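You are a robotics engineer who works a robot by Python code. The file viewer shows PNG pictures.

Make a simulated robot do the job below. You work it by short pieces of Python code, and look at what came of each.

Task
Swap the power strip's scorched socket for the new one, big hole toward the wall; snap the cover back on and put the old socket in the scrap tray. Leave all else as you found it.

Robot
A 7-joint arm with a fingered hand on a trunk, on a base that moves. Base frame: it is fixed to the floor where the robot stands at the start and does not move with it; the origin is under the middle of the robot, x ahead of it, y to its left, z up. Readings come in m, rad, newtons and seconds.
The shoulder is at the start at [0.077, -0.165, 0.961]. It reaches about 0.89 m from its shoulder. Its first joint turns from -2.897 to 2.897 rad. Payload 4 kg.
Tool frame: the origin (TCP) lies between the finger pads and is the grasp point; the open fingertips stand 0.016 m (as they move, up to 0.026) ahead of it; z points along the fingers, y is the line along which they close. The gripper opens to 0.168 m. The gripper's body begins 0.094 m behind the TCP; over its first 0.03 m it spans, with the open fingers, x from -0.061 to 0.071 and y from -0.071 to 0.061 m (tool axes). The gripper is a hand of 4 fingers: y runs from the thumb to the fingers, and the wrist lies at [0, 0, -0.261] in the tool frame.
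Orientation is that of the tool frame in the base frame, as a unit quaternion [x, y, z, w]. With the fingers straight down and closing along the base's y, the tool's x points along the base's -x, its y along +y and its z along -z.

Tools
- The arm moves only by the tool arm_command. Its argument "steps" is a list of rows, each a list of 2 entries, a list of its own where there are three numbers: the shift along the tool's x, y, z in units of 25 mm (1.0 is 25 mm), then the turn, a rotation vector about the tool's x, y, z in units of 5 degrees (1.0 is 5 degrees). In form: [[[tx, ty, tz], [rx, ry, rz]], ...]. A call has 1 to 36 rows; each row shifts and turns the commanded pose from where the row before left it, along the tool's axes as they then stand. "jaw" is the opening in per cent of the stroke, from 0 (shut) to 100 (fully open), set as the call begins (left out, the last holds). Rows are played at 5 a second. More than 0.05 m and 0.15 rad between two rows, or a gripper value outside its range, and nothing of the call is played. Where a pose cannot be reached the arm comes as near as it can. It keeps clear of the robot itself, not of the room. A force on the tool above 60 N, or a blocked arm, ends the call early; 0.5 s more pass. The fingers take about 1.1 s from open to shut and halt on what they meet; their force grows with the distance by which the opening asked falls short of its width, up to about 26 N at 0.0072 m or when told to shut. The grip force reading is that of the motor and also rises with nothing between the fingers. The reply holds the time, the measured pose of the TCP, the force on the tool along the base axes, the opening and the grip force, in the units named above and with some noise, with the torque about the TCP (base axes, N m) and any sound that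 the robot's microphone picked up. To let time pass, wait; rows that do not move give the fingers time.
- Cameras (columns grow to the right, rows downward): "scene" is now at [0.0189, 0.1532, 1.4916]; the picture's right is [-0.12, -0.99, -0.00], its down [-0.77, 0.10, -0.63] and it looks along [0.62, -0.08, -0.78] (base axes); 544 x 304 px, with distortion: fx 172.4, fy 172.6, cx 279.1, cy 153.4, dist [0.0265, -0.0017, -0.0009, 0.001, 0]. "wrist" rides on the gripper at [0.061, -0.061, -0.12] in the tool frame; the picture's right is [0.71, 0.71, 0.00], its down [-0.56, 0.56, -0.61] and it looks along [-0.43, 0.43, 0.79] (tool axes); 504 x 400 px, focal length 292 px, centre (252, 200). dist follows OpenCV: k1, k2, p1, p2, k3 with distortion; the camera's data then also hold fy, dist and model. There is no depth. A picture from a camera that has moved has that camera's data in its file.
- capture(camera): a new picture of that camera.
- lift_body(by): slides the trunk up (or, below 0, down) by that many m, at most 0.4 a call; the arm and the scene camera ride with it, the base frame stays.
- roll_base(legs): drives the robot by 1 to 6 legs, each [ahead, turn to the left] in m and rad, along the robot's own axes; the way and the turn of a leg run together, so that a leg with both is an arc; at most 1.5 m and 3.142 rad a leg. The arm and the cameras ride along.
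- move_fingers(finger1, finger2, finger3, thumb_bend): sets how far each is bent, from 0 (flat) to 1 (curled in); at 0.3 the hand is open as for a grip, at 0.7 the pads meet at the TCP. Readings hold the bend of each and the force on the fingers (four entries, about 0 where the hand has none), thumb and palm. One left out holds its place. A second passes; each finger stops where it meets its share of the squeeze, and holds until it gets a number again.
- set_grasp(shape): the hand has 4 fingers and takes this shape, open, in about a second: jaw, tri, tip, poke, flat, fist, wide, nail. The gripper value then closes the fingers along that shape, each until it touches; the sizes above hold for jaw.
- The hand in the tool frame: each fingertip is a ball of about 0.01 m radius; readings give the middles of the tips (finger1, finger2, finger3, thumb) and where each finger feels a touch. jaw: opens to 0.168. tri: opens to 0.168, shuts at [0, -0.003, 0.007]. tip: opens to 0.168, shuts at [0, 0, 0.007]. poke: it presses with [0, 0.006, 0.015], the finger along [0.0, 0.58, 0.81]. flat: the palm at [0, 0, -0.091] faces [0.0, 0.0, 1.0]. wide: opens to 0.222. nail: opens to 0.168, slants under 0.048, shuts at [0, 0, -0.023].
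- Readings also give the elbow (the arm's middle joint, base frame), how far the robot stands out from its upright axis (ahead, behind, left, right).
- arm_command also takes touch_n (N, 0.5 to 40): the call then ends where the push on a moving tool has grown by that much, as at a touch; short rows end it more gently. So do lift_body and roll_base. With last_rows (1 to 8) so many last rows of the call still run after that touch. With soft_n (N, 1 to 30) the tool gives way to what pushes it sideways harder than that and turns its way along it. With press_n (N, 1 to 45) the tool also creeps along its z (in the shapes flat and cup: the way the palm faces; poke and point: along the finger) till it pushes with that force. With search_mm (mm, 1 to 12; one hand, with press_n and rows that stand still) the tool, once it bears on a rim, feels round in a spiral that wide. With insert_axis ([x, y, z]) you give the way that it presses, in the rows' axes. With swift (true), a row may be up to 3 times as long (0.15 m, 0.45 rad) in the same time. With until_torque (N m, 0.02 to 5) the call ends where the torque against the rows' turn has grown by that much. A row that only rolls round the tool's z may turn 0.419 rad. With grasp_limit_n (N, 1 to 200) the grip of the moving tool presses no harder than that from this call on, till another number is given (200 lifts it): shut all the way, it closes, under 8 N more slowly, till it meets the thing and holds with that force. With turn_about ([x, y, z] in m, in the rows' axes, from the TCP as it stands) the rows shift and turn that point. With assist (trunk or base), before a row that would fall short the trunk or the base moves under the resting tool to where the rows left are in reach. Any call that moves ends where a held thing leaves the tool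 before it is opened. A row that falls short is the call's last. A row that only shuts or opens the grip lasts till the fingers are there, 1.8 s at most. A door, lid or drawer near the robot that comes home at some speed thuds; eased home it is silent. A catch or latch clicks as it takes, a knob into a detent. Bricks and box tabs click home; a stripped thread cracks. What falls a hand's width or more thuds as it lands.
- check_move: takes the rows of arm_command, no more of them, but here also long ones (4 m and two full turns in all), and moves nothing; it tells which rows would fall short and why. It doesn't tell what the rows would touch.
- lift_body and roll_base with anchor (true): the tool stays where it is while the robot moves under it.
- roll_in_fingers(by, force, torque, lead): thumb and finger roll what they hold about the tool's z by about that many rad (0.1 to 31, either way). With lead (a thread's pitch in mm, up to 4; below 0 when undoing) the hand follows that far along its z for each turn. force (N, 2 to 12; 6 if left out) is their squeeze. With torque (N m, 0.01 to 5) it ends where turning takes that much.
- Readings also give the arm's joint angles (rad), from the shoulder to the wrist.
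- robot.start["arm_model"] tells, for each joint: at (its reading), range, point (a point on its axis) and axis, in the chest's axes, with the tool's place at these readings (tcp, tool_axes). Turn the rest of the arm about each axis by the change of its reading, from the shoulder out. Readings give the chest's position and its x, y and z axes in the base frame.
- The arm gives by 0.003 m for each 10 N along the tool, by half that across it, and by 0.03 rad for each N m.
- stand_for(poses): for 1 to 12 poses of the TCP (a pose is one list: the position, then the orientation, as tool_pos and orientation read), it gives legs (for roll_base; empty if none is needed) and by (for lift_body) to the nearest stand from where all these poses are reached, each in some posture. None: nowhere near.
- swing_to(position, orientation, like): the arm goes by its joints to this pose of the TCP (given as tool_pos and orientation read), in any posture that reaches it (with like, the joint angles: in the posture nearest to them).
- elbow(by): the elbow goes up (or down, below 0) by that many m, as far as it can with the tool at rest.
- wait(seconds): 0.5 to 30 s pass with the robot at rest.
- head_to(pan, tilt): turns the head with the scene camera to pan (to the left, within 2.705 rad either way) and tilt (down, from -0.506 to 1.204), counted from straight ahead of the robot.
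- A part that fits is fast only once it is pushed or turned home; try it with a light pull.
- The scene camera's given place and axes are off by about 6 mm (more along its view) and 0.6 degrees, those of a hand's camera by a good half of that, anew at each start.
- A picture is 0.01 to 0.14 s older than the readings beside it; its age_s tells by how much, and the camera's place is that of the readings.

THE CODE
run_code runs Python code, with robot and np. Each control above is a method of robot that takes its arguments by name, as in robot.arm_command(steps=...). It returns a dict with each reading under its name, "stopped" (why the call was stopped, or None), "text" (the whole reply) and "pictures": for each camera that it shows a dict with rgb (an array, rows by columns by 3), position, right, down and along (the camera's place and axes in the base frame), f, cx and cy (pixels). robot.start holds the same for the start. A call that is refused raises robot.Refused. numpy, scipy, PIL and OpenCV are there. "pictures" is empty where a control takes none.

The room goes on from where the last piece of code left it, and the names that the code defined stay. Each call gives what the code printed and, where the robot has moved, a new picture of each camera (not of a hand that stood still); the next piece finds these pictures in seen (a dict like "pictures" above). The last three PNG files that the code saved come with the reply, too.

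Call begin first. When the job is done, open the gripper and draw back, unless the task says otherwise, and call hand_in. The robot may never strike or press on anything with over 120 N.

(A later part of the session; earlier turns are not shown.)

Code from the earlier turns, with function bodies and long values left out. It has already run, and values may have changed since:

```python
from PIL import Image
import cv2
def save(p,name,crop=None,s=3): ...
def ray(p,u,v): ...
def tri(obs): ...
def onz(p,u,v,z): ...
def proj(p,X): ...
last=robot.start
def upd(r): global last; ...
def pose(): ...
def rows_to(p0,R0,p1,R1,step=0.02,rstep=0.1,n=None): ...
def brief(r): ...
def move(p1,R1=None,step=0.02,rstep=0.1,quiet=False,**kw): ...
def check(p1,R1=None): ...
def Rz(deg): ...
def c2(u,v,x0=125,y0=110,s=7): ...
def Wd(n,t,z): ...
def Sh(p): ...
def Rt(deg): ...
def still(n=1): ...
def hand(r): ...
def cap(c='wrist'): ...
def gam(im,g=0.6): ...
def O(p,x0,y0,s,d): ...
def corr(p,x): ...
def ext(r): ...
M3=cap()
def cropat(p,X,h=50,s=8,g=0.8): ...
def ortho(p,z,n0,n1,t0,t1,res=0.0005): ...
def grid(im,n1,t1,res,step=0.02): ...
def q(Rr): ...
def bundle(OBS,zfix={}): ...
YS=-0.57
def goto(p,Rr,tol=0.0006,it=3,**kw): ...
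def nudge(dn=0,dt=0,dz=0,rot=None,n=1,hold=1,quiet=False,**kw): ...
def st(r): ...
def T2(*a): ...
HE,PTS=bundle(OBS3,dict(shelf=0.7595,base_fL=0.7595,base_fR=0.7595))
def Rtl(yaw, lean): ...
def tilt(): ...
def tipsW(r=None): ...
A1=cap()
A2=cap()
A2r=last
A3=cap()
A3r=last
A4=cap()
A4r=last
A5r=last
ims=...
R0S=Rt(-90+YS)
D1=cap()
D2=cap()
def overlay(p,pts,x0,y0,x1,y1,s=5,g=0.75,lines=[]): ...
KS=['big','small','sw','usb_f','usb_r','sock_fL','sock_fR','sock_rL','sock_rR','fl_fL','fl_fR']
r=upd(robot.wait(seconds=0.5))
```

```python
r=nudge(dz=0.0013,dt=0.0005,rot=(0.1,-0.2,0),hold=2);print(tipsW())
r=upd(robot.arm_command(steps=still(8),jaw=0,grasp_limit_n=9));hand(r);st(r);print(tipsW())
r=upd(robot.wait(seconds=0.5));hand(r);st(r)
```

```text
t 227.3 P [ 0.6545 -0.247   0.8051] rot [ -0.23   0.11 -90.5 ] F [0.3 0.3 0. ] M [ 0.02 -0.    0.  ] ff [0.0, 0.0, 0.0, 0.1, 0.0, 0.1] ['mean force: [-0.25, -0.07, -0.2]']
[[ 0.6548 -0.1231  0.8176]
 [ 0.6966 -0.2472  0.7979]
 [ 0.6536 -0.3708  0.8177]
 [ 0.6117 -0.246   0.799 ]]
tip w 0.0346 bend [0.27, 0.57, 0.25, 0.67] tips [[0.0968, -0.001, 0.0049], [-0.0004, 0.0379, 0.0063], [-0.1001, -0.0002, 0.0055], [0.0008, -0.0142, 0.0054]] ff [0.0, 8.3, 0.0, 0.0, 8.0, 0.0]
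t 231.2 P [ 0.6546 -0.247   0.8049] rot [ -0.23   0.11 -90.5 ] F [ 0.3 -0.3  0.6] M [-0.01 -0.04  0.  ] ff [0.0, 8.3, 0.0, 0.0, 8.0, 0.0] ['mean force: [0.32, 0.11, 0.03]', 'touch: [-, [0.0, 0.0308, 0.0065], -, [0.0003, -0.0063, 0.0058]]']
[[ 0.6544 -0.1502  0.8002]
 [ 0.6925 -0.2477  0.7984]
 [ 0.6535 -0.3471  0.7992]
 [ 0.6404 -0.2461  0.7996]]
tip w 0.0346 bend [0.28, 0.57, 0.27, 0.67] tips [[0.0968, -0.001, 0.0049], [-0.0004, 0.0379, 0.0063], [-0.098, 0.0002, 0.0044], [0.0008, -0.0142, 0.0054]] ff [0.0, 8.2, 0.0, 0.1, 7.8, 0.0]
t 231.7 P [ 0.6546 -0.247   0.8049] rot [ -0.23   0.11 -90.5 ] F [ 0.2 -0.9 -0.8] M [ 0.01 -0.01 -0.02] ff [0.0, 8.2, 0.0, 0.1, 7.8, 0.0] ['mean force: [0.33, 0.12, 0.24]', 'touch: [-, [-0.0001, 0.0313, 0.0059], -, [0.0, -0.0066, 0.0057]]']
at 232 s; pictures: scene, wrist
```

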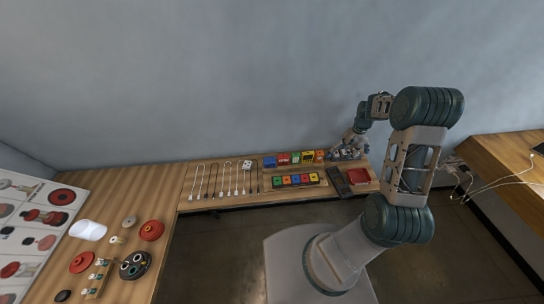

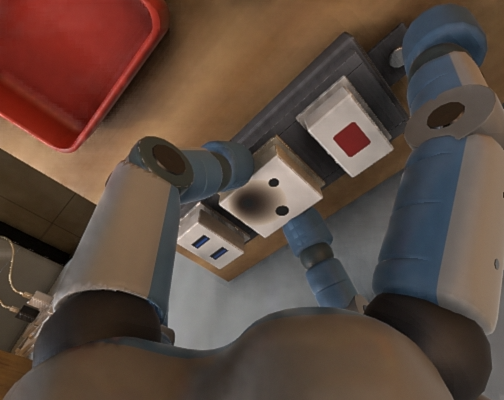

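```python
r=upd(robot.arm_command(steps=still(4),jaw=0,grasp_limit_n=2));hand(r);st(r)
for i in range(3):
    r=nudge(dz=-0.001,hold=2);print(tipsW()[[1,3]])
    if r['force'][2]>4.5 or r['tool_pos'][2]<0.8033: break
```

```text
tip w 0.0345 bend [0.16, 0.56, 0.16, 0.67] tips [[0.1118, -0.0004, -0.0036], [0.0003, 0.0378, 0.0067], [-0.1121, -0.0008, -0.0031], [0.0005, -0.015, 0.0068]] ff [0.1, 2.9, 0.0, 0.1, 2.1, 0.0]
t 233.0 P [ 0.6546 -0.2469  0.805 ] rot [ -0.23   0.11 -90.5 ] F [1.2 0.3 0.1] M [-0.02 -0.01  0.  ] ff [0.1, 2.9, 0.0, 0.1, 2.1, 0.0] ['mean force: [0.75, -0.14, 0.08]', 'touch: [-, [0.0001, 0.0305, 0.0062], -, [-0.0004, -0.0076, 0.0071]]']
t 233.8 P [ 0.6541 -0.2461  0.8042] rot [ -0.07   0.09 -90.5 ] F [-0.3  0.7  1.5] M [ 0.   -0.04  0.02] ff [0.1, 2.6, 0.0, 0.1, 2.4, 0.0] ['mean force: [-0.3, 0.3, 1.4]', 'touch: [-, [-0.0002, 0.0304, 0.0074], -, [-0.0002, -0.0076, 0.0053]]']
[[ 0.6919 -0.2461  0.7975]
 [ 0.64   -0.2459  0.799 ]]
t 234.5 P [ 0.6537 -0.246   0.8038] rot [ -0.07   0.09 -90.5 ] F [ 1.2 -0.2  1.9] M [-0.01 -0.05 -0.04] ff [0.0, 2.9, 0.0, 0.0, 1.9, 0.1] ['mean force: [1.16, 0.23, 2.54]', 'touch: [-, [0.0004, 0.0307, 0.0072], -, [-0.0001, -0.0064, 0.0059]]']
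[[ 0.6915 -0.246   0.7971]
 [ 0.6396 -0.2458  0.7986]]
t 235.2 P [ 0.6535 -0.2462  0.8021] rot [  0.     0.   -90.41] F [1.2 0.3 3. ] M [-0.02 -0.08 -0.04] ff [0.0, 3.4, 0.1, 0.0, 2.1, 0.0] ['mean force: [1.58, 0.47, 3.15]', 'touch: [-, [-0.0004, 0.0308, 0.0071], -, [-0.0005, -0.0072, 0.0055]]', 'heard: snap']
[[ 0.6919 -0.2464  0.7949]
 [ 0.6394 -0.246   0.7969]]
at 235 s; pictures: scene, wrist
```

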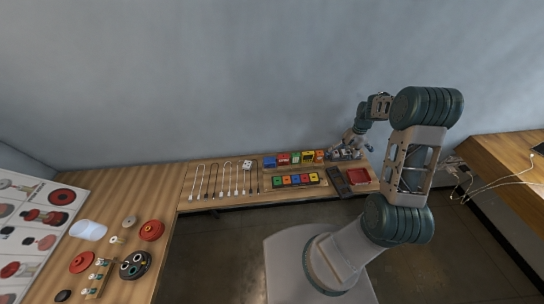

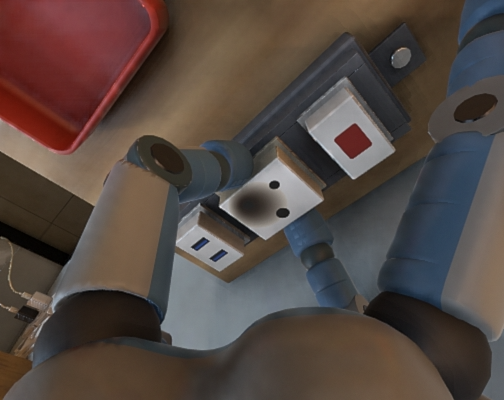

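```python
r=upd(robot.arm_command(steps=still(6),jaw=0,grasp_limit_n=9));hand(r);st(r)
E0=cap();E0r=last
def touches(r):
    l=[l for l in r['text'].split('\n') if l.startswith('touch')]
    if not l: return [None]*4
    return eval(l[0][7:].replace('-,','None,').replace('-]','None]'))
for i in range(7):
    r=nudge(dz=0.0015,hold=2)
    tc=touches(r)
    if r['stopped'] or tc[1] is None or tc[3] is None or abs(tc[1][2]-tc[3][2])>0.0045: break
E1=cap();E1r=last
ims=[cv2.resize(gam(p['rgb'],0.7)[110:290,170:370],None,fx=3.2,fy=3.2,interpolation=cv2.INTER_CUBIC) for p in [E0,E1]]
Image.fromarray(np.hstack(ims)).save('a.png')
```

```text
tip w 0.0343 bend [0.27, 0.57, 0.25, 0.67] tips [[0.0966, -0.0003, 0.0052], [0.0004, 0.0382, 0.0065], [-0.1003, -0.0004, 0.0041], [-0.0004, -0.0136, 0.0054]] ff [0.1, 8.9, 0.0, 0.0, 7.7, 0.0]
t 236.9 P [ 0.6535 -0.2462  0.8019] rot [  0.     0.   -90.41] F [ 0.4 -0.4  2.4] M [ 0.   -0.04  0.03] ff [0.1, 8.9, 0.0, 0.0, 7.7, 0.0] ['mean force: [1.25, 0.26, 2.71]', 'touch: [-, [0.0003, 0.0317, 0.0067], -, [0.0005, -0.0072, 0.0065]]']
t 237.7 P [ 0.6532 -0.2462  0.8024] rot [  0.     0.   -90.41] F [ 2.9 -1.  -1. ] M [-0.02  0.02  0.  ] ff [0.1, 9.5, 0.1, 0.1, 6.5, 0.0] ['mean force: [2.95, 0.56, -0.02]', 'touch: [-, [0.0002, 0.0321, 0.0066], -, [0.0, -0.0069, 0.0061]]']
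t 238.4 P [ 0.6543 -0.2457  0.8031] rot [ -0.22   0.27 -90.5 ] F [3.3 0.5 0.1] M [-0.03  0.03 -0.03] ff [0.0, 9.3, 0.0, 0.0, 5.7, 0.0] ['mean force: [3.48, 0.18, 0.0]', 'touch: [-, [0.0002, 0.0312, 0.0072], -, [0.0005, -0.007, 0.0058]]']
t 239.1 P [ 0.6545 -0.2458  0.8036] rot [ -0.39   0.12 -90.5 ] F [ 2.4  0.6 -2.8] M [ 0.01  0.04 -0.02] ff [0.0, 8.0, 0.0, 0.1, 5.6, 0.1] ['mean force: [2.35, -0.11, -2.29]', 'touch: [-, [0.0003, 0.0307, 0.0064], -, [-0.0002, -0.0074, 0.0056]]']
t 239.8 P [ 0.6539 -0.2467  0.8059] rot [ -0.39   0.12 -90.5 ] F [ 2.7 -0.6 -5.1] M [-0.02  0.1  -0.01] ff [0.0, 7.9, 0.1, 0.0, 5.4, 0.0] ['mean force: [2.41, 0.35, -4.86]', 'touch: [-, [-0.0007, 0.031, 0.0076], -, [-0.0005, -0.0073, 0.0063]]']
t 240.6 P [ 0.6555 -0.2454  0.8081] rot [ -0.14   0.18 -90.41] F [1.6 0.2 0.2] M [-0.02  0.01 -0.02] ff [0.1, 9.2, 0.0, 0.2, 8.3, 0.0] ['mean force: [0.51, -0.02, -0.92]', 'touch: [-, [0.0, 0.0299, 0.006], -, [-0.0004, -0.0079, 0.0058]]', 'heard: pop']
t 241.3 P [ 0.654  -0.2463  0.8119] rot [ -0.14   0.18 -90.41] F [ 0.1 -0.3 -1. ] M [-0.03 -0.01  0.03] ff [0.1, 8.8, 0.1, 0.0, 8.5, 0.0] ['mean force: [0.53, 0.0, -0.14]', 'touch: [-, [0.0007, 0.0298, 0.0069], -, [0.0004, -0.008, 0.0059]]']
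t 242.0 P [ 0.6538 -0.2463  0.8112] rot [ -0.14   0.18 -90.41] F [-0.1 -0.8 -1.2] M [-0.   -0.01 -0.03] ff [0.0, 8.7, 0.0, 0.0, 8.8, 0.0] ['mean force: [0.41, 0.45, -0.39]', 'touch: [-, [-0.0004, 0.0295, 0.0072], -, [0.0004, -0.0079, 0.006]]']
at 242 s; pictures: scene, wrist, a.png
```

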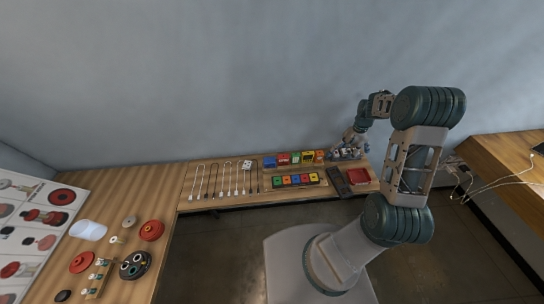

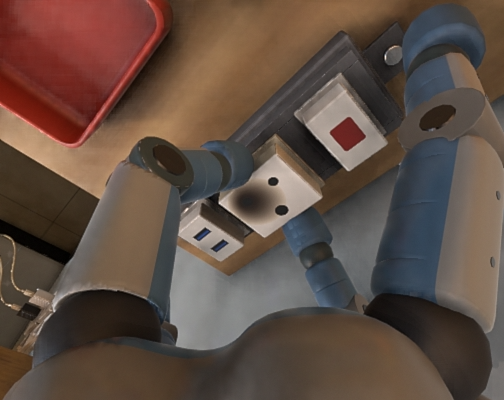

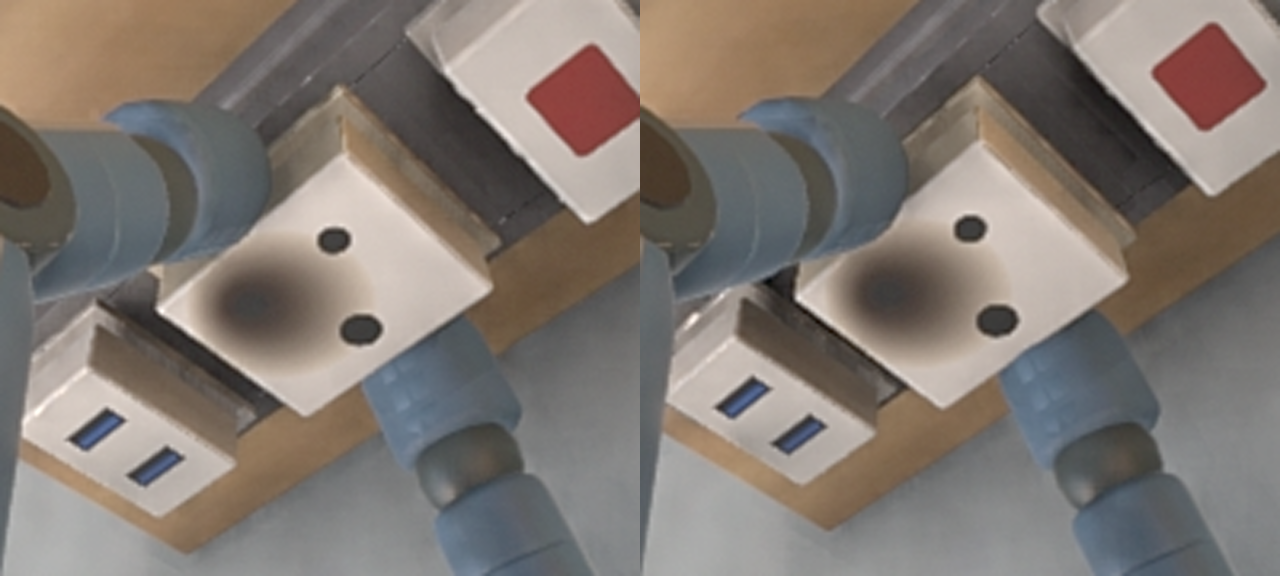

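```python
r=upd(robot.arm_command(steps=still(3),jaw=0,grasp_limit_n=6));st(r)
def lift_checked(dzs):
    for dz in dzs:
        r=nudge(dz=dz,n=max(1,int(round(dz/0.004))),hold=2)
        tc=touches(r)
        if r['stopped'] or tc[1] is None or tc[3] is None or abs(tc[1][2]-tc[3][2])>0.0045: print('BREAK');return False
    return True
ok=lift_checked([0.002,0.002,0.002,0.003,0.004,0.008])
E2=cap();E2r=last
ims=[cv2.resize(gam(p['rgb'],0.7)[110:290,170:370],None,fx=3.2,fy=3.2,interpolation=cv2.INTER_CUBIC) for p in [E1,E2]]
Image.fromarray(np.hstack(ims)).save('a.png');hand(last)
```

```text
t 243.0 P [ 0.654  -0.2463  0.8111] rot [ -0.14   0.18 -90.41] F [ 1.3 -0.2  0. ] M [ 0.01 -0.02  0.  ] ff [0.1, 6.2, 0.1, 0.0, 5.5, 0.1] ['mean force: [0.57, -0.07, -0.41]', 'touch: [-, [0.0001, 0.0292, 0.0077], -, [0.0004, -0.0078, 0.0057]]']
t 243.7 P [ 0.6538 -0.2446  0.8138] rot [ -0.14   0.18 -90.41] F [0.2 0.2 0.6] M [-0.01 -0.01 -0.03] ff [0.1, 6.2, 0.0, 0.0, 5.8, 0.0] ['mean force: [0.6, -0.24, -0.16]', 'touch: [-, [-0.0004, 0.0295, 0.0071], -, [-0.0003, -0.0075, 0.0057]]']
t 244.4 P [ 0.6552 -0.2456  0.8154] rot [ -0.14   0.18 -90.41] F [ 0.7 -0.1 -0.3] M [0.03 0.03 0.  ] ff [0.1, 6.0, 0.0, 0.0, 5.9, 0.0] ['mean force: [0.05, -0.18, -0.12]', 'touch: [-, [0.0002, 0.03, 0.0064], -, [0.0003, -0.0086, 0.0065]]']
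t 245.1 P [ 0.6538 -0.2448  0.8177] rot [ -0.14   0.18 -90.41] F [ 0.5  0.1 -0.2] M [-0.02 -0.05 -0.02] ff [0.0, 5.8, 0.0, 0.0, 5.9, 0.1] ['mean force: [-0.1, 0.36, -0.4]', 'touch: [-, [-0.0002, 0.0301, 0.0073], -, [0.0006, -0.0086, 0.0062]]']
t 245.8 P [ 0.6548 -0.2464  0.8205] rot [ -0.14   0.18 -90.41] F [ 1.1  0.1 -0.6] M [-0.01 -0.03  0.02] ff [0.0, 5.9, 0.0, 0.1, 5.9, 0.0] ['mean force: [-0.51, 0.14, 0.07]', 'touch: [-, [0.0003, 0.03, 0.0073], -, [0.0, -0.0078, 0.0066]]']
t 246.7 P [ 0.6536 -0.2457  0.8251] rot [ -0.14   0.18 -90.41] F [ 0.4 -1.   0.4] M [ 0.02 -0.01 -0.02] ff [0.0, 5.9, 0.0, 0.0, 5.9, 0.1] ['mean force: [-0.34, 0.37, 0.43]', 'touch: [-, [0.0002, 0.0301, 0.0067], -, [-0.0017, -0.0092, 0.006]]']
t 247.6 P [ 0.6535 -0.2463  0.8339] rot [ -0.14   0.18 -90.41] F [-0.  -0.2  0.2] M [-0.01  0.    0.  ] ff [0.0, 5.9, 0.0, 0.1, 6.0, 0.0] ['mean force: [-0.25, -0.06, -0.23]', 'touch: [-, [0.0002, 0.03, 0.0068], -, [-0.0011, -0.0081, 0.0062]]']
tip w 0.035 bend [0.27, 0.57, 0.27, 0.67] tips [[0.0966, -0.0003, 0.0052], [-0.0003, 0.0366, 0.006], [-0.0973, 0.0001, 0.0064], [0.0, -0.0156, 0.0057]] ff [0.0, 5.9, 0.0, 0.1, 6.0, 0.0]
at 248 s; pictures: scene, wrist, a.png
```

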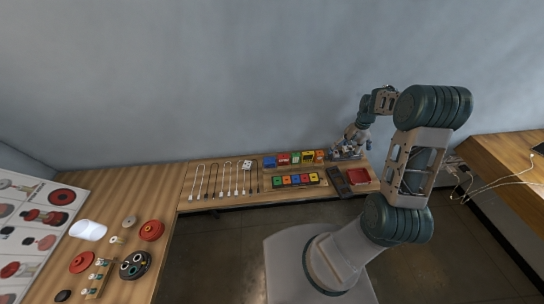

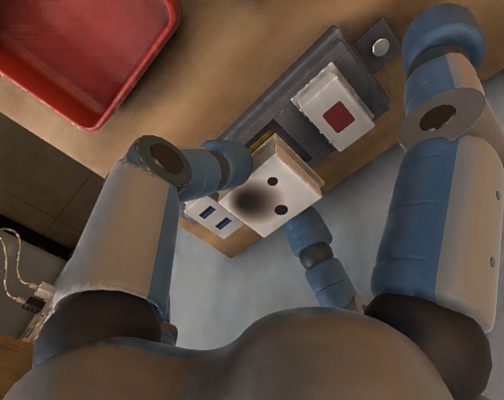

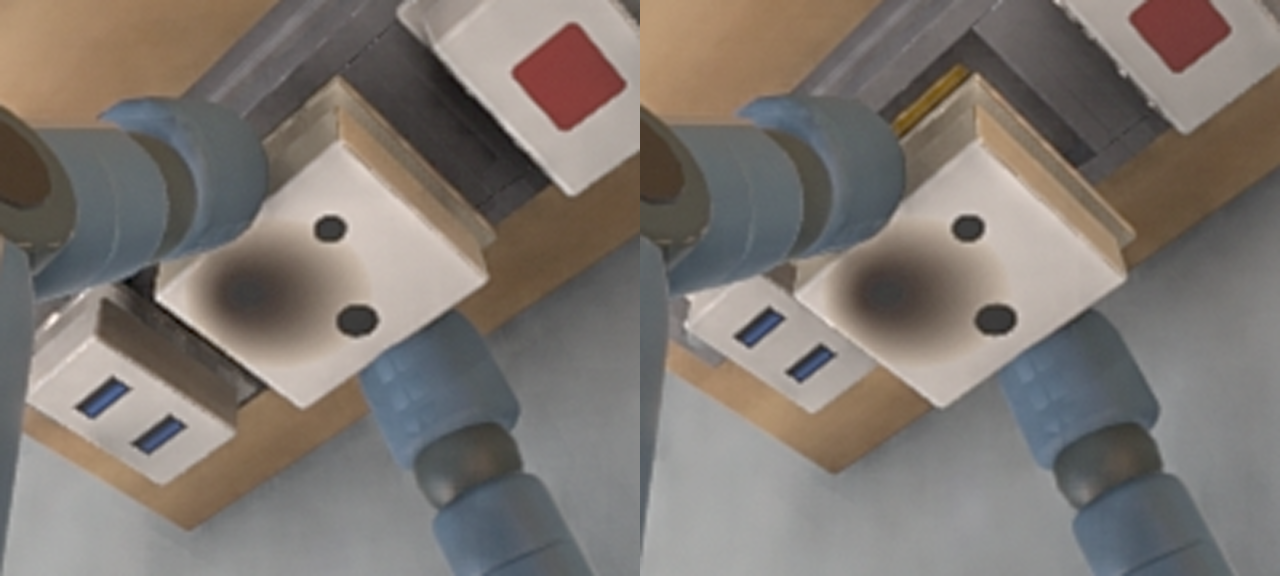

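```python
r=nudge(dz=0.03,dn=-0.03,n=5,hold=1);E3=cap()
r=move(Wd(0.56,-0.246,0.93),R0S,step=0.012,quiet=True);st(r);E4=cap()
Image.fromarray(grid(ortho(M3,0.7605,0.45,0.75,0.15,0.50,0.0004),0.75,0.50,0.0004)).save('a.png')
Image.fromarray(cropat(E3,Wd(0.6665,-0.245,0.785),90,5,0.6)).save('b.png')
r=robot.check_move(steps=rows_to(*pose(),Wd(0.58,0.39,0.93),R0S,0.04,0.14));print(r['text'].split('\n')[0])
```

```text
t 249.1 P [ 0.6249 -0.2465  0.8635] rot [ -0.14   0.18 -90.41] F [-0.1 -0.3 -1. ] M [-0.01  0.04  0.01] ff [0.0, 5.9, 0.0, 0.1, 5.8, 0.0] ['touch: [-, [-0.0001, 0.031, 0.0066], -, [0.0001, -0.0077, 0.0062]]']
t 251.2 P [ 0.5588 -0.2461  0.9293] rot [  0.02   0.16 -90.9 ] F [ 0.6 -0.1  0.3] M [-0.03  0.01  0.02] ff [0.0, 6.0, 0.1, 0.1, 5.9, 0.0] ['touch: [-, [0.0001, 0.03, 0.0067], -, [-0.0003, -0.0081, 0.0053]]']
crop 202 74 5
every row is in reach
at 251 s; pictures: scene, wrist, a.png, b.png
```

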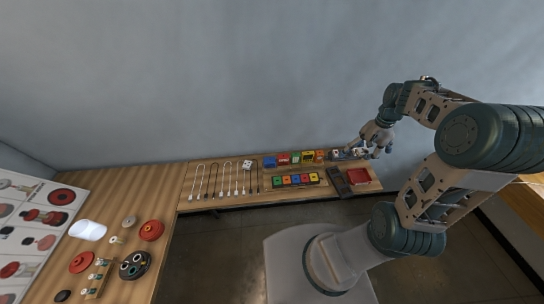

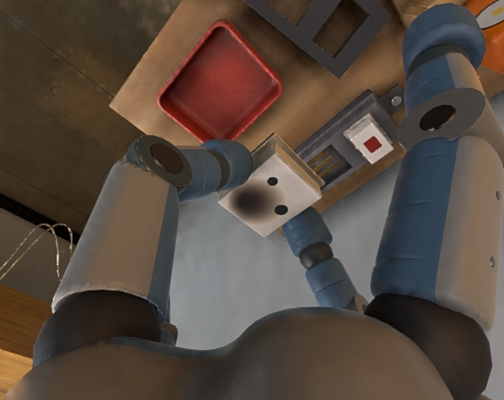

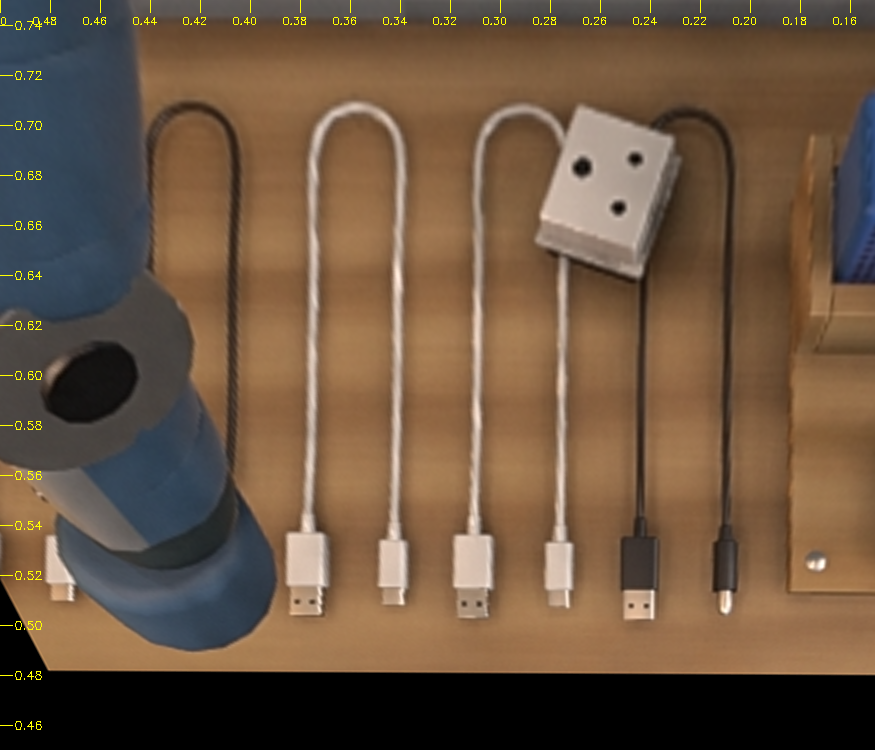

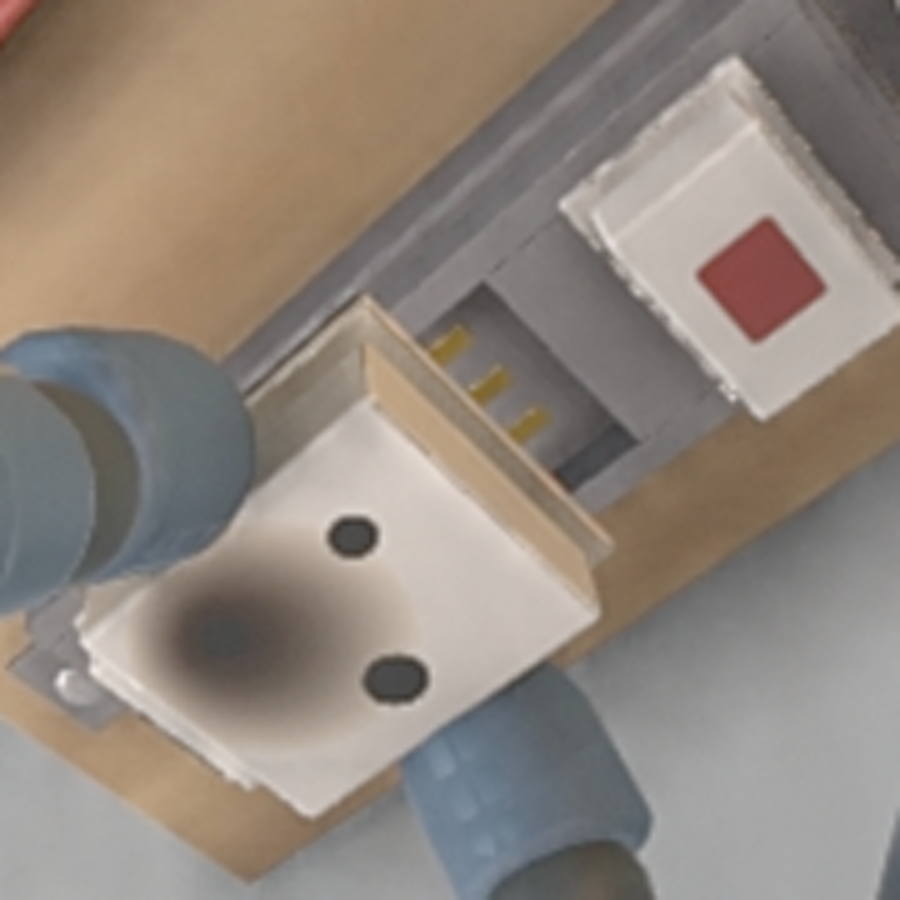

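```python
r=move(Wd(0.56,0.39,0.93),R0S,step=0.02,quiet=True);st(r)
r=move(Wd(0.579,0.39,0.81),R0S,step=0.012,quiet=True);st(r)
r=move(Wd(0.579,0.39,0.78),R0S,step=0.0015,quiet=True,touch_n=1.5);st(r)
r=upd(robot.wait(seconds=0.5));st(r);print(r['joint angles'])
```

```text
t 258.2 P [0.5577 0.3903 0.9265] rot [ -0.02  -0.16 -90.66] F [-0.5 -0.2 -0.1] M [-0.02  0.05 -0.02] ff [0.0, 5.4, 0.1, 0.0, 5.5, 0.1] ['touch: [-, [-0.0006, 0.0302, 0.0071], -, [0.0, -0.0089, 0.0066]]']
t 260.6 P [0.5809 0.3912 0.8093] rot [ -0.02  -0.16 -90.66] F [ 0.8 -1.2 -0.1] M [-0.01 -0.01 -0.03] ff [0.0, 5.4, 0.0, 0.0, 5.6, 0.0] ['touch: [-, [0.0006, 0.0303, 0.0072], -, [-0.0004, -0.0075, 0.0057]]']
time=264.5 tool_pos=[0.4869, 0.4993, 0.7873] force=[0.3, -0.4, 1.2] moment=[0.03, 0.0, -0.02] gripper_width=0.0351 finger_force=6.1 | stopped: stopped in row 17: the force on the tool changed by as much as was asked; the commanded pose now lies on the row's line, as far along as the tool got
   > touch: [-, [-0.0007, 0.0297, 0.0064], -, [0.0001, -0.0083, 0.0061]]
   > joints allow a turn about the tool's z of: [1.92, -4.014]
   > stopped in row 17: the force on the tool changed by as much as was asked; the commanded pose now lies on the row's line, as far along as the tool got
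t 264.5 P [0.5791 0.3886 0.7873] rot [  0.07  -0.09 -90.41] F [ 0.2 -0.5  1.2] M [ 0.03 -0.01 -0.02] ff [0.0, 6.2, 0.1, 0.0, 6.3, 0.0] ['touch: [-, [-0.0007, 0.0297, 0.0064], -, [0.0001, -0.0083, 0.0061]]', "stopped in row 17: the force on the tool changed by as much as was asked; the commanded pose now lies on the row's line, as far along as the tool got"]
t 265.0 P [0.5791 0.3886 0.7873] rot [  0.07  -0.09 -90.41] F [-0.2 -0.3  0.9] M [-0.01  0.02 -0.02] ff [0.0, 6.2, 0.0, 0.1, 6.2, 0.0] ['mean force: [-0.14, 0.01, 1.08]', 'touch: [-, [0.0003, 0.0299, 0.0062], -, [-0.0001, -0.008, 0.0058]]']
[0.171, -1.271, 0.789, 1.431, 0.003, 0.923, 1.119]
at 265 s; pictures: scene, wrist
```

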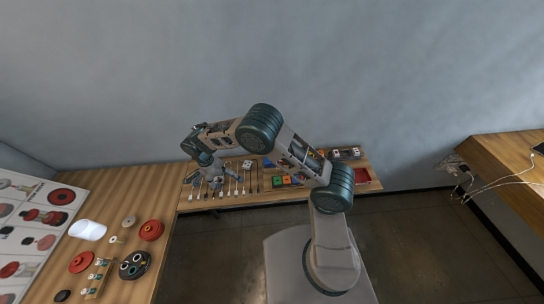

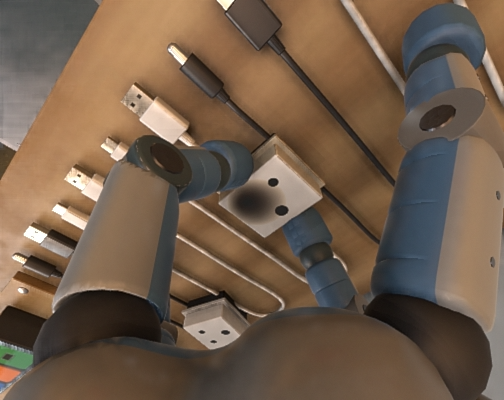

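```python
POLD=pose();F0=cap()
r=upd(robot.arm_command(steps=still(6),jaw=39));hand(r);st(r)
r=upd(robot.wait(seconds=1));hand(r);F1=cap()
r=nudge(dz=0.03,n=5,touch_n=3);r=nudge(dz=0.06,n=3);F2=cap()
ims=[cv2.resize(gam(p['rgb'],0.7)[110:290,170:370],None,fx=3.2,fy=3.2,interpolation=cv2.INTER_CUBIC) for p in [F0,F1]]
Image.fromarray(np.hstack(ims)).save('a.png')
```

```text
tip w 0.0664 bend [0.05, 0.54, 0.05, 0.54] tips [[0.1239, -0.0002, -0.0117], [0.0, 0.0421, 0.0068], [-0.1243, -0.0002, -0.0123], [-0.0005, -0.0426, 0.0057]] ff [0.0, 0.1, 0.0, 0.0, 0.1, 0.1]
t 266.9 P [0.5792 0.3886 0.7871] rot [  0.07  -0.09 -90.41] F [ 0.3 -0.4  0.3] M [ 0.04 -0.01 -0.02] ff [0.0, 0.1, 0.0, 0.0, 0.1, 0.1] ['mean force: [0.03, 0.04, 0.24]']
tip w 0.0664 bend [0.05, 0.54, 0.05, 0.54] tips [[0.1239, -0.0002, -0.0117], [0.0, 0.0421, 0.0068], [-0.1243, -0.0002, -0.0123], [-0.0005, -0.0426, 0.0057]] ff [0.0, 0.0, 0.0, 0.1, 0.1, 0.0]
t 269.6 P [0.5798 0.3899 0.819 ] rot [  0.07  -0.09 -90.41] F [-0.6  0.4  0.1] M [-0.01  0.01 -0.02] ff [0.0, 0.0, 0.0, 0.0, 0.0, 0.0] []
t 270.6 P [0.579  0.3906 0.878 ] rot [  0.07  -0.09 -90.41] F [ 0.3 -0.2  0.3] M [ 0.01  0.01 -0.01] ff [0.1, 0.1, 0.0, 0.0, 0.1, 0.0] []
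at 271 s; pictures: scene, wrist, a.png
```

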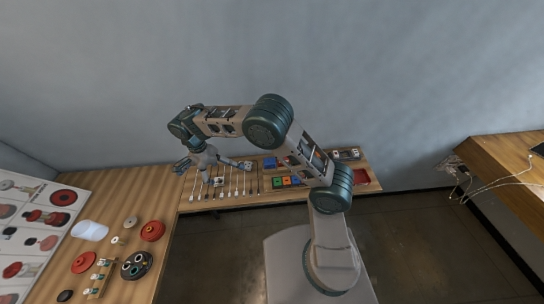

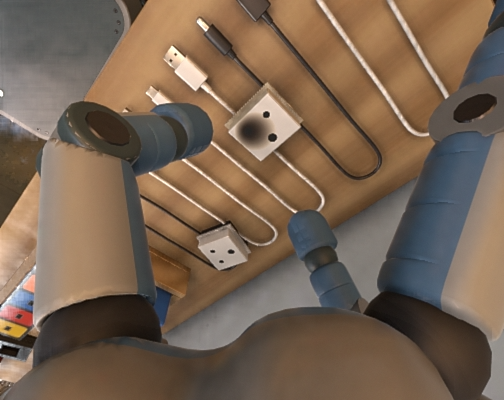

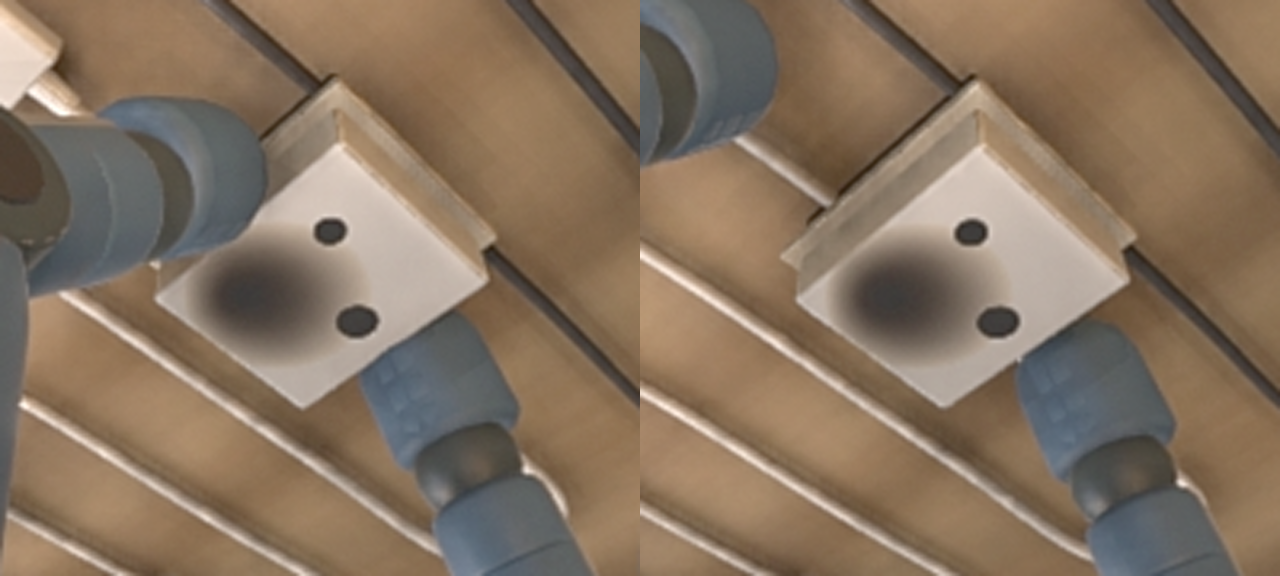

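```python
cn=np.mean([Sh(PTS[k]) for k in ['n_fL','n_fR','n_rL','n_rR']],0);print(cn)
RN=Rt(-19.3)
r=move(Wd(0.56,0.27,0.93),RN,step=0.02,quiet=True);st(r)
r=upd(robot.move_fingers(finger1=0.05,finger2=0.56,finger3=0.9,thumb_bend=0.56))
r=upd(robot.wait(seconds=5));hand(r);print(ext(r))
r=goto(Wd(cn[0],cn[1],0.87),RN,step=0.01,touch_n=3,it=1);st(r)
r=move(Wd(cn[0],cn[1],0.825),RN,step=0.005,touch_n=2,quiet=True);st(r)
H0=cap()
NK=['n_fL','n_fR','n_rL','n_rR','n_big','n_sL','n_sR']
Image.fromarray(overlay(H0,[PTS[k] for k in NK],130,60,380,300,4)).save('a.png')
```

```text
[0.6618 0.257  0.7861]
t 273.7 P [0.5596 0.2682 0.9315] rot [ -0.16   0.28 -18.86] F [ 0.  -0.3  0.5] M [-0.   -0.02  0.01] ff [0.0, 0.0, 0.0, 0.0, 0.0, 0.1] []
fingers w 0.1229 bend [0.0, 0.56, 0.52, 0.56] tips [[0.1301, 0.0, -0.0187], [0.0004, 0.0389, 0.0067], [-0.042, 0.0003, 0.0163], [0.0002, -0.0383, 0.0061]] ff [0.0, 0.0, 0.0, 0.1, 0.1, 0.0]
0.06982203956125338
at [0.6608 0.2588 0.87  ] rot err deg [ 0.1292  0.2212 -0.2417] F [-0.1, -0.5, 0.2]
t 287.3 P [0.6608 0.2588 0.87  ] rot [  0.25   0.05 -19.54] F [-0.2 -0.5  0.2] M [-0.01  0.04  0.01] ff [0.0, 0.0, 0.0, 0.1, 0.1, 0.0] []
t 289.9 P [0.6627 0.254  0.8247] rot [  0.25   0.05 -19.54] F [0.3 0.9 0.4] M [-0.01 -0.03  0.  ] ff [0.0, 0.0, 0.0, 0.0, 0.0, 0.1] []
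at 290 s; pictures: scene, wrist, a.png
```

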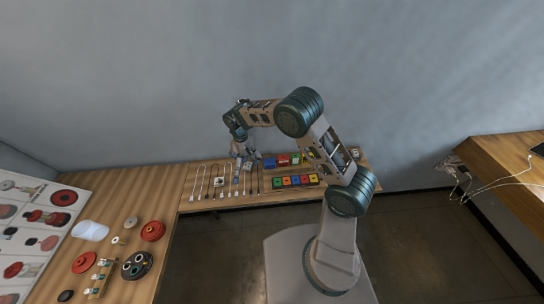

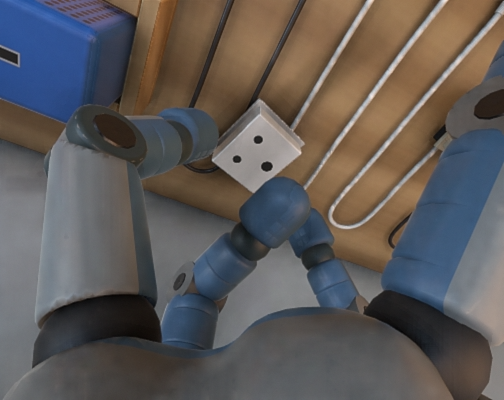

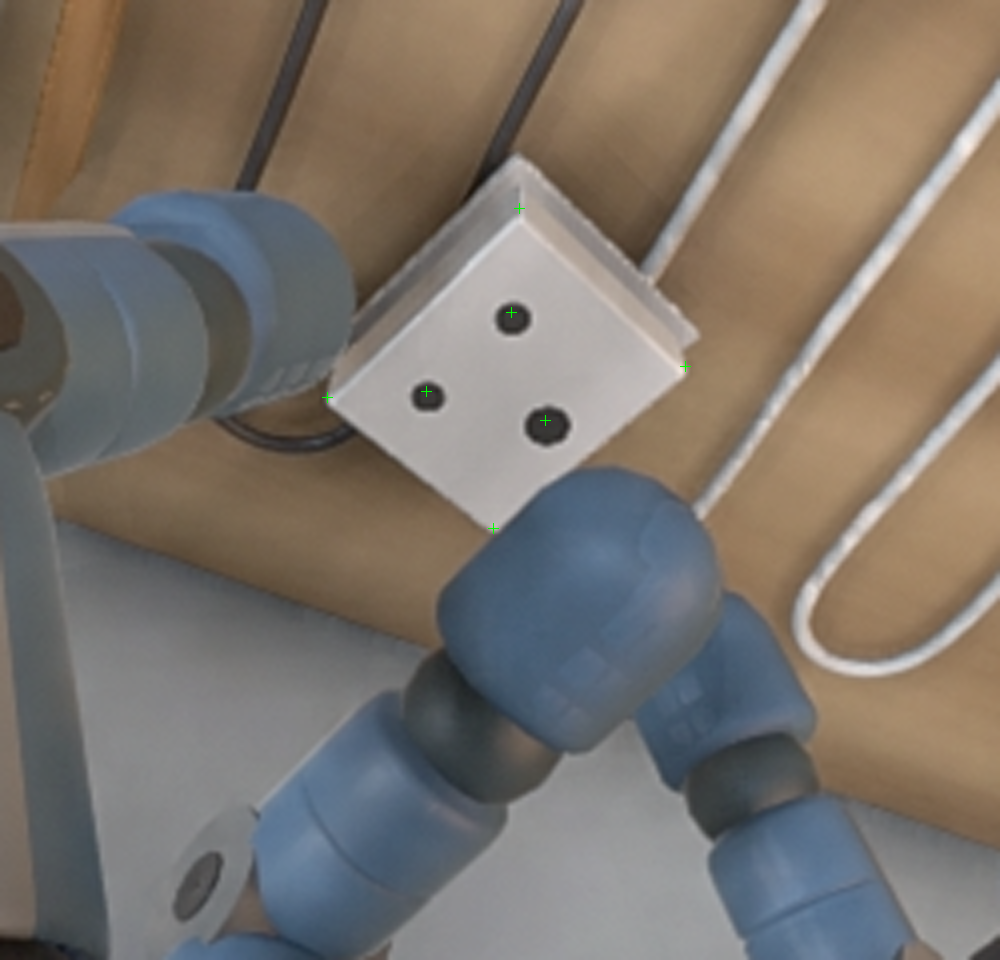

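```python
hand(last)
p=Sh(last['tool_pos'])
r=nudge(dn=cn[0]+0.0003-p[0],dt=cn[1]-p[1],dz=0.795-p[2],n=7,touch_n=2)
p=Sh(last['tool_pos'])
r=nudge(dn=(cn[0]+0.0003-p[0])*0.6,dt=(cn[1]-p[1])*0.6,dz=0.7872-p[2],n=4,hold=2,touch_n=2);print(tipsW())
```

```text
fingers w 0.1229 bend [0.0, 0.56, 0.89, 0.56] tips [[0.1301, 0.0, -0.0187], [0.0004, 0.0389, 0.0067], [0.0193, 0.0004, -0.0274], [0.0002, -0.0383, 0.0061]] ff [0.0, 0.0, 0.0, 0.0, 0.0, 0.1]
t 291.7 P [0.6616 0.2595 0.7953] rot [  0.25   0.05 -19.54] F [-0.5 -0.5  0. ] M [ 0.01 -0.02  0.  ] ff [0.0, 0.1, 0.0, 0.1, 0.1, 0.1] []
t 293.1 P [0.6617 0.2569 0.7875] rot [  0.28   0.16 -19.54] F [ 0.  -0.4 -0.9] M [ 0.02 -0.02  0.01] ff [0.1, 0.0, 0.1, 0.0, 0.1, 0.0] ['mean force: [-0.43, 0.34, -0.01]']
[[0.539  0.3004 0.8057]
 [0.6744 0.2937 0.781 ]
 [0.6428 0.2632 0.8182]
 [0.6488 0.2209 0.7812]]
at 293 s; pictures: scene, wrist
```

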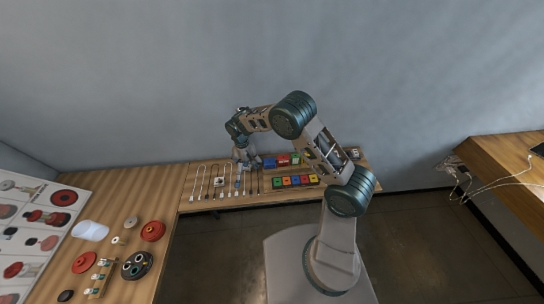

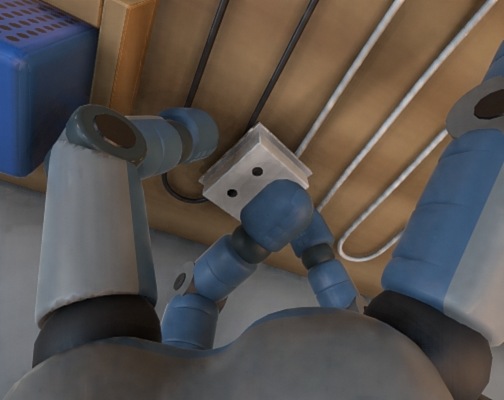

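```python
r=upd(robot.move_fingers(finger2=0.66,thumb_bend=0.625));hand(r);st(r)
r=upd(robot.wait(seconds=1.5));hand(r);st(r)
```

```text
fingers w 0.1205 bend [0.0, 0.58, 0.9, 0.62] tips [[0.1301, 0.0, -0.0187], [-0.0005, 0.0341, 0.0095], [0.0198, -0.0002, -0.0308], [-0.0003, -0.0273, 0.0071]] ff [0.1, 0.1, 0.1, 0.0, 0.2, 0.0]
t 294.4 P [0.6618 0.257  0.7875] rot [  0.28   0.16 -19.54] F [-0.2 -0.2 -1.2] M [ 0.01 -0.02 -0.02] ff [0.1, 0.1, 0.1, 0.0, 0.2, 0.0] ['mean force: [-0.08, 0.14, -0.27]']
fingers w 0.1201 bend [0.0, 0.61, 0.9, 0.61] tips [[0.1301, 0.0, -0.0187], [0.0001, 0.0278, 0.0088], [0.0198, -0.0002, -0.0308], [0.0007, -0.0269, 0.0068]] ff [0.0, 1.2, 0.1, 0.1, 1.1, 0.1]
t 296.0 P [0.6619 0.2571 0.7875] rot [  0.28   0.16 -19.54] F [-0.1  0.2 -0.7] M [ 0.02  0.01 -0.03] ff [0.0, 1.2, 0.1, 0.1, 1.1, 0.1] ['mean force: [0.14, 0.04, 0.12]', 'touch: [-, [-0.0002, 0.0205, 0.0122], -, [0.0002, -0.0183, 0.007]]']
at 296 s; pictures: scene, wrist
```

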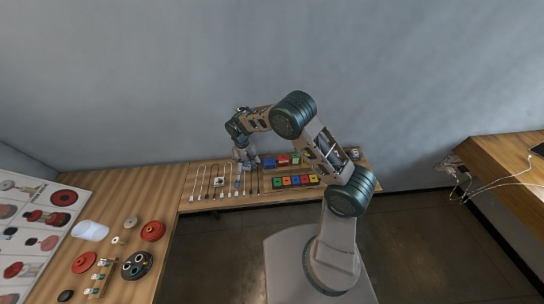

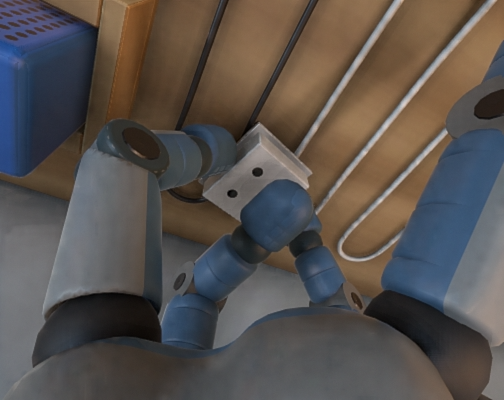

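```python
H1=cap()
r=nudge(dz=0.004,n=2,hold=2);r=nudge(dz=0.006,n=3,hold=2);hand(r)
H2=cap()
ims=[cv2.resize(gam(p['rgb'],0.7)[100:280,160:360],None,fx=3.2,fy=3.2,interpolation=cv2.INTER_CUBIC) for p in [H1,H2]]
Image.fromarray(np.hstack(ims)).save('a.png')
```

```text
t 296.9 P [0.6617 0.2573 0.7921] rot [  0.28   0.16 -19.54] F [ 0.1 -0.  -0.8] M [-0.02 -0.03 -0.02] ff [0.0, 1.1, 0.0, 0.0, 1.3, 0.0] ['mean force: [0.32, -0.09, -0.62]', 'touch: [-, [-0.0002, 0.0204, 0.0111], -, [-0.0003, -0.0185, 0.0065]]']
t 298.0 P [0.6616 0.2578 0.797 ] rot [  0.28   0.16 -19.54] F [ 0.1 -0.4  0.1] M [-0.01  0.01 -0.01] ff [0.1, 1.1, 0.0, 0.1, 1.3, 0.0] ['mean force: [-0.27, -0.17, -0.56]', 'touch: [-, [0.0, 0.0204, 0.0107], -, [0.0002, -0.0177, 0.007]]']
fingers w 0.1201 bend [0.0, 0.61, 0.9, 0.61] tips [[0.1301, 0.0, -0.0187], [0.0001, 0.0278, 0.0088], [0.0198, -0.0002, -0.0308], [0.0007, -0.0269, 0.0068]] ff [0.1, 1.1, 0.0, 0.1, 1.3, 0.0]
at 298 s; pictures: scene, wrist, a.png
```

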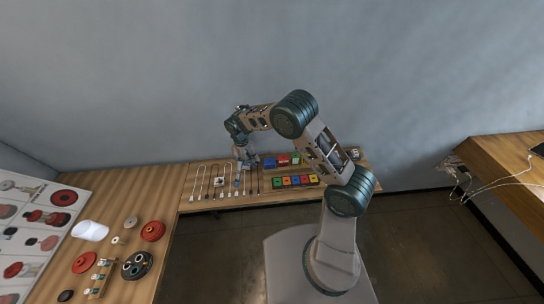

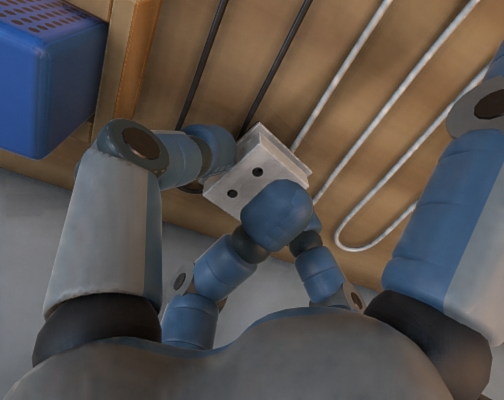

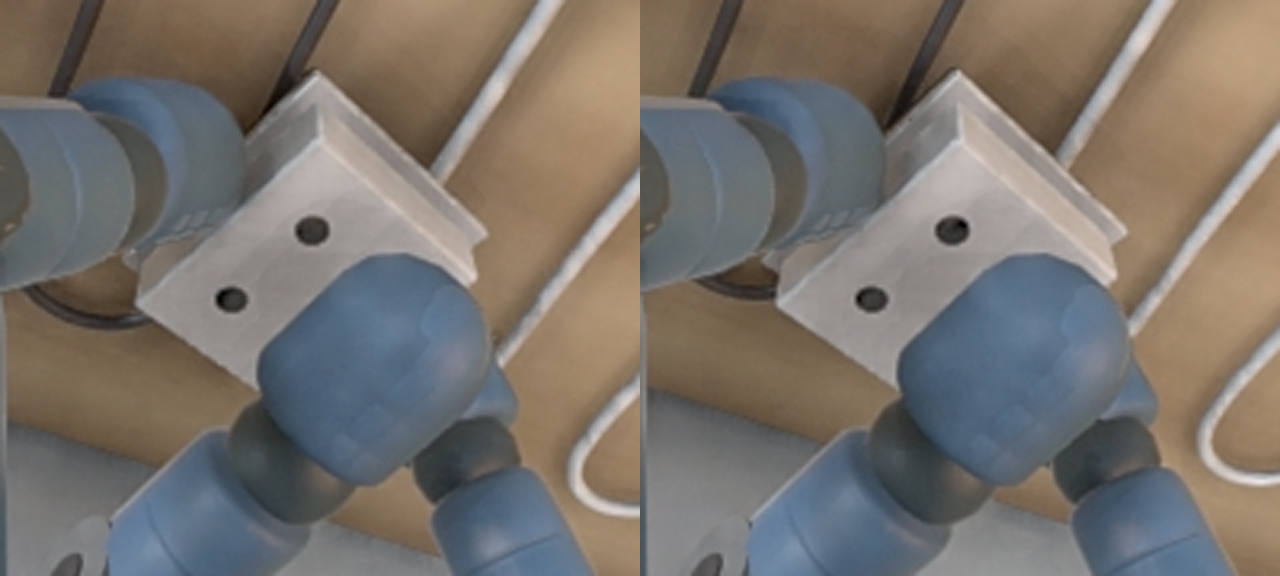

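```python
r=move(Wd(0.585,0.292,0.80),RN,step=0.006,quiet=True);st(r)
r=move(Wd(0.585,0.292,0.783),RN,step=0.0012,quiet=True,touch_n=1.5);st(r)
r=upd(robot.wait(seconds=0.5));st(r);H3=cap();PNEW=pose()
```

```text
t 301.3 P [0.5853 0.2921 0.8008] rot [  0.08  -0.14 -19.31] F [ 0.1 -0.2 -0.7] M [-0.01  0.02  0.02] ff [0.0, 1.1, 0.0, 0.1, 1.1, 0.1] ['touch: [-, [0.0, 0.0195, 0.0107], -, [-0.0002, -0.018, 0.0066]]']
time=304.4 tool_pos=[0.5119, 0.406, 0.7886] force=[-0.2, 0.5, 0.1] moment=[0.0, 0.01, 0.0] gripper_width=0.1201 finger_force=1.3 | stopped: stopped in row 13: the force on the tool changed by as much as was asked; the commanded pose now lies on the row's line, as far along as the tool got
   > touch: [-, [0.0008, 0.021, 0.0122], -, [-0.0007, -0.0198, 0.0068]]
   > joints allow a turn about the tool's z of: [3.142, -2.618]
   > stopped in row 13: the force on the tool changed by as much as was asked; the commanded pose now lies on the row's line, as far along as the tool got
t 304.4 P [0.5844 0.2921 0.7886] rot [  0.08  -0.14 -19.31] F [-0.1  0.5  0.1] M [0.   0.01 0.  ] ff [0.0, 1.5, 0.1, 0.0, 1.5, 0.0] ['touch: [-, [0.0008, 0.021, 0.0122], -, [-0.0007, -0.0198, 0.0068]]', "stopped in row 13: the force on the tool changed by as much as was asked; the commanded pose now lies on the row's line, as far along as the tool got"]
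t 304.9 P [0.5844 0.2921 0.7886] rot [  0.08  -0.14 -19.31] F [-0.4  0.2  1. ] M [0.05 0.02 0.01] ff [0.0, 1.6, 0.0, 0.1, 1.4, 0.1] ['mean force: [0.36, 0.17, 0.9]', 'touch: [-, [-0.0001, 0.021, 0.0118], -, [-0.0003, -0.0192, 0.0072]]']
at 305 s; pictures: scene, wrist
```

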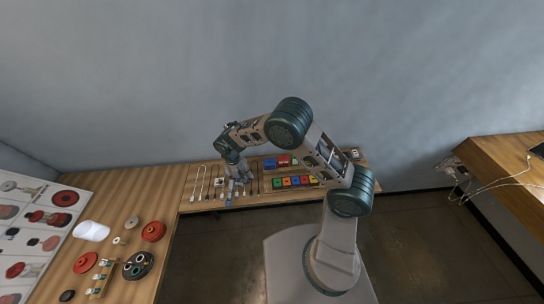

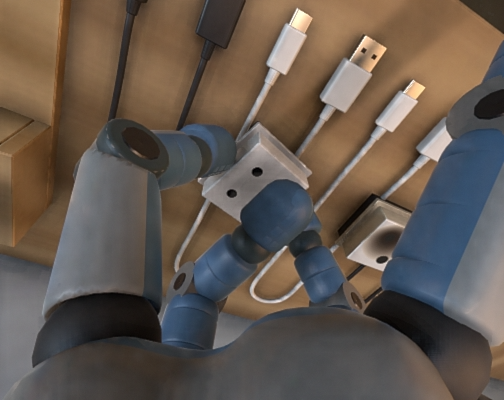

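```python
r=upd(robot.move_fingers(finger2=0.55,thumb_bend=0.55));r=upd(robot.wait(seconds=0.5));hand(r)
r=nudge(dz=0.02,n=4,touch_n=3);r=nudge(dz=0.05,n=3)
r=upd(robot.set_grasp(shape='tip'));r=upd(robot.wait(seconds=1))
r=upd(robot.arm_command(steps=still(6),jaw=39));r=upd(robot.wait(seconds=1));hand(r);print(ext(r));st(r)
H4=cap()
# dark-hole finder
def blob(p,uv,rad):
    g=p['rgb'].astype(float).mean(2);u,v=uv
    for it in range(4):
        x0,y0=int(round(u-rad-1)),int(round(v-rad-1));n=int(2*rad+3)
        w=g[y0:y0+n,x0:x0+n];yy,xx=np.mgrid[y0:y0+n,x0:x0+n]+0.5
        m=(xx-u)**2+(yy-v)**2<=rad**2
        lo,hi=np.percentile(w[m],3),np.percentile(w[m],85)
        k=np.clip((hi-0.25*(hi-lo)-w)/(0.5*(hi-lo)),0,1)*m
        u,v=(k*xx).sum()/k.sum(),(k*yy).sum()/k.sum()
    return np.array([u,v])
Image.fromarray(cropat(H4,Wd(0.585,0.292,0.786),60,8)).save('a.png')
```

```text
fingers w 0.1241 bend [0.0, 0.58, 0.9, 0.55] tips [[0.1301, 0.0, -0.0187], [-0.0006, 0.0343, 0.0075], [0.0198, -0.0002, -0.0308], [-0.0006, -0.041, 0.0055]] ff [0.0, 0.0, 0.0, 0.1, 0.0, 0.0]
t 307.9 P [0.5857 0.2918 0.8086] rot [ -0.47   0.01 -19.2 ] F [ 0.7 -0.7 -0.1] M [-0.03 -0.    0.01] ff [0.0, 0.0, 0.1, 0.0, 0.0, 0.0] []
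t 309.2 P [0.5851 0.2899 0.8575] rot [ -0.58   0.04 -19.2 ] F [ 0.6 -0.3  0.2] M [-0.03 -0.03  0.01] ff [0.1, 0.0, 0.0, 0.1, 0.0, 0.0] []
tip w 0.065 bend [0.05, 0.54, 0.04, 0.54] tips [[0.1236, 0.0002, -0.0124], [0.0, 0.0417, 0.0068], [-0.124, 0.0004, -0.0129], [-0.0005, -0.0422, 0.0064]] ff [0.0, 0.0, 0.1, 0.0, 0.0, 0.0]
0.13397857114696365
t 315.1 P [0.585  0.29   0.8572] rot [ -0.61  -0.07 -19.2 ] F [-0.6 -0.2 -0.2] M [-0.02  0.01  0.02] ff [0.0, 0.0, 0.1, 0.0, 0.0, 0.0] ['mean force: [0.03, 0.03, 0.21]']
crop 195 74 8
at 315 s; pictures: scene, wrist, a.png
```

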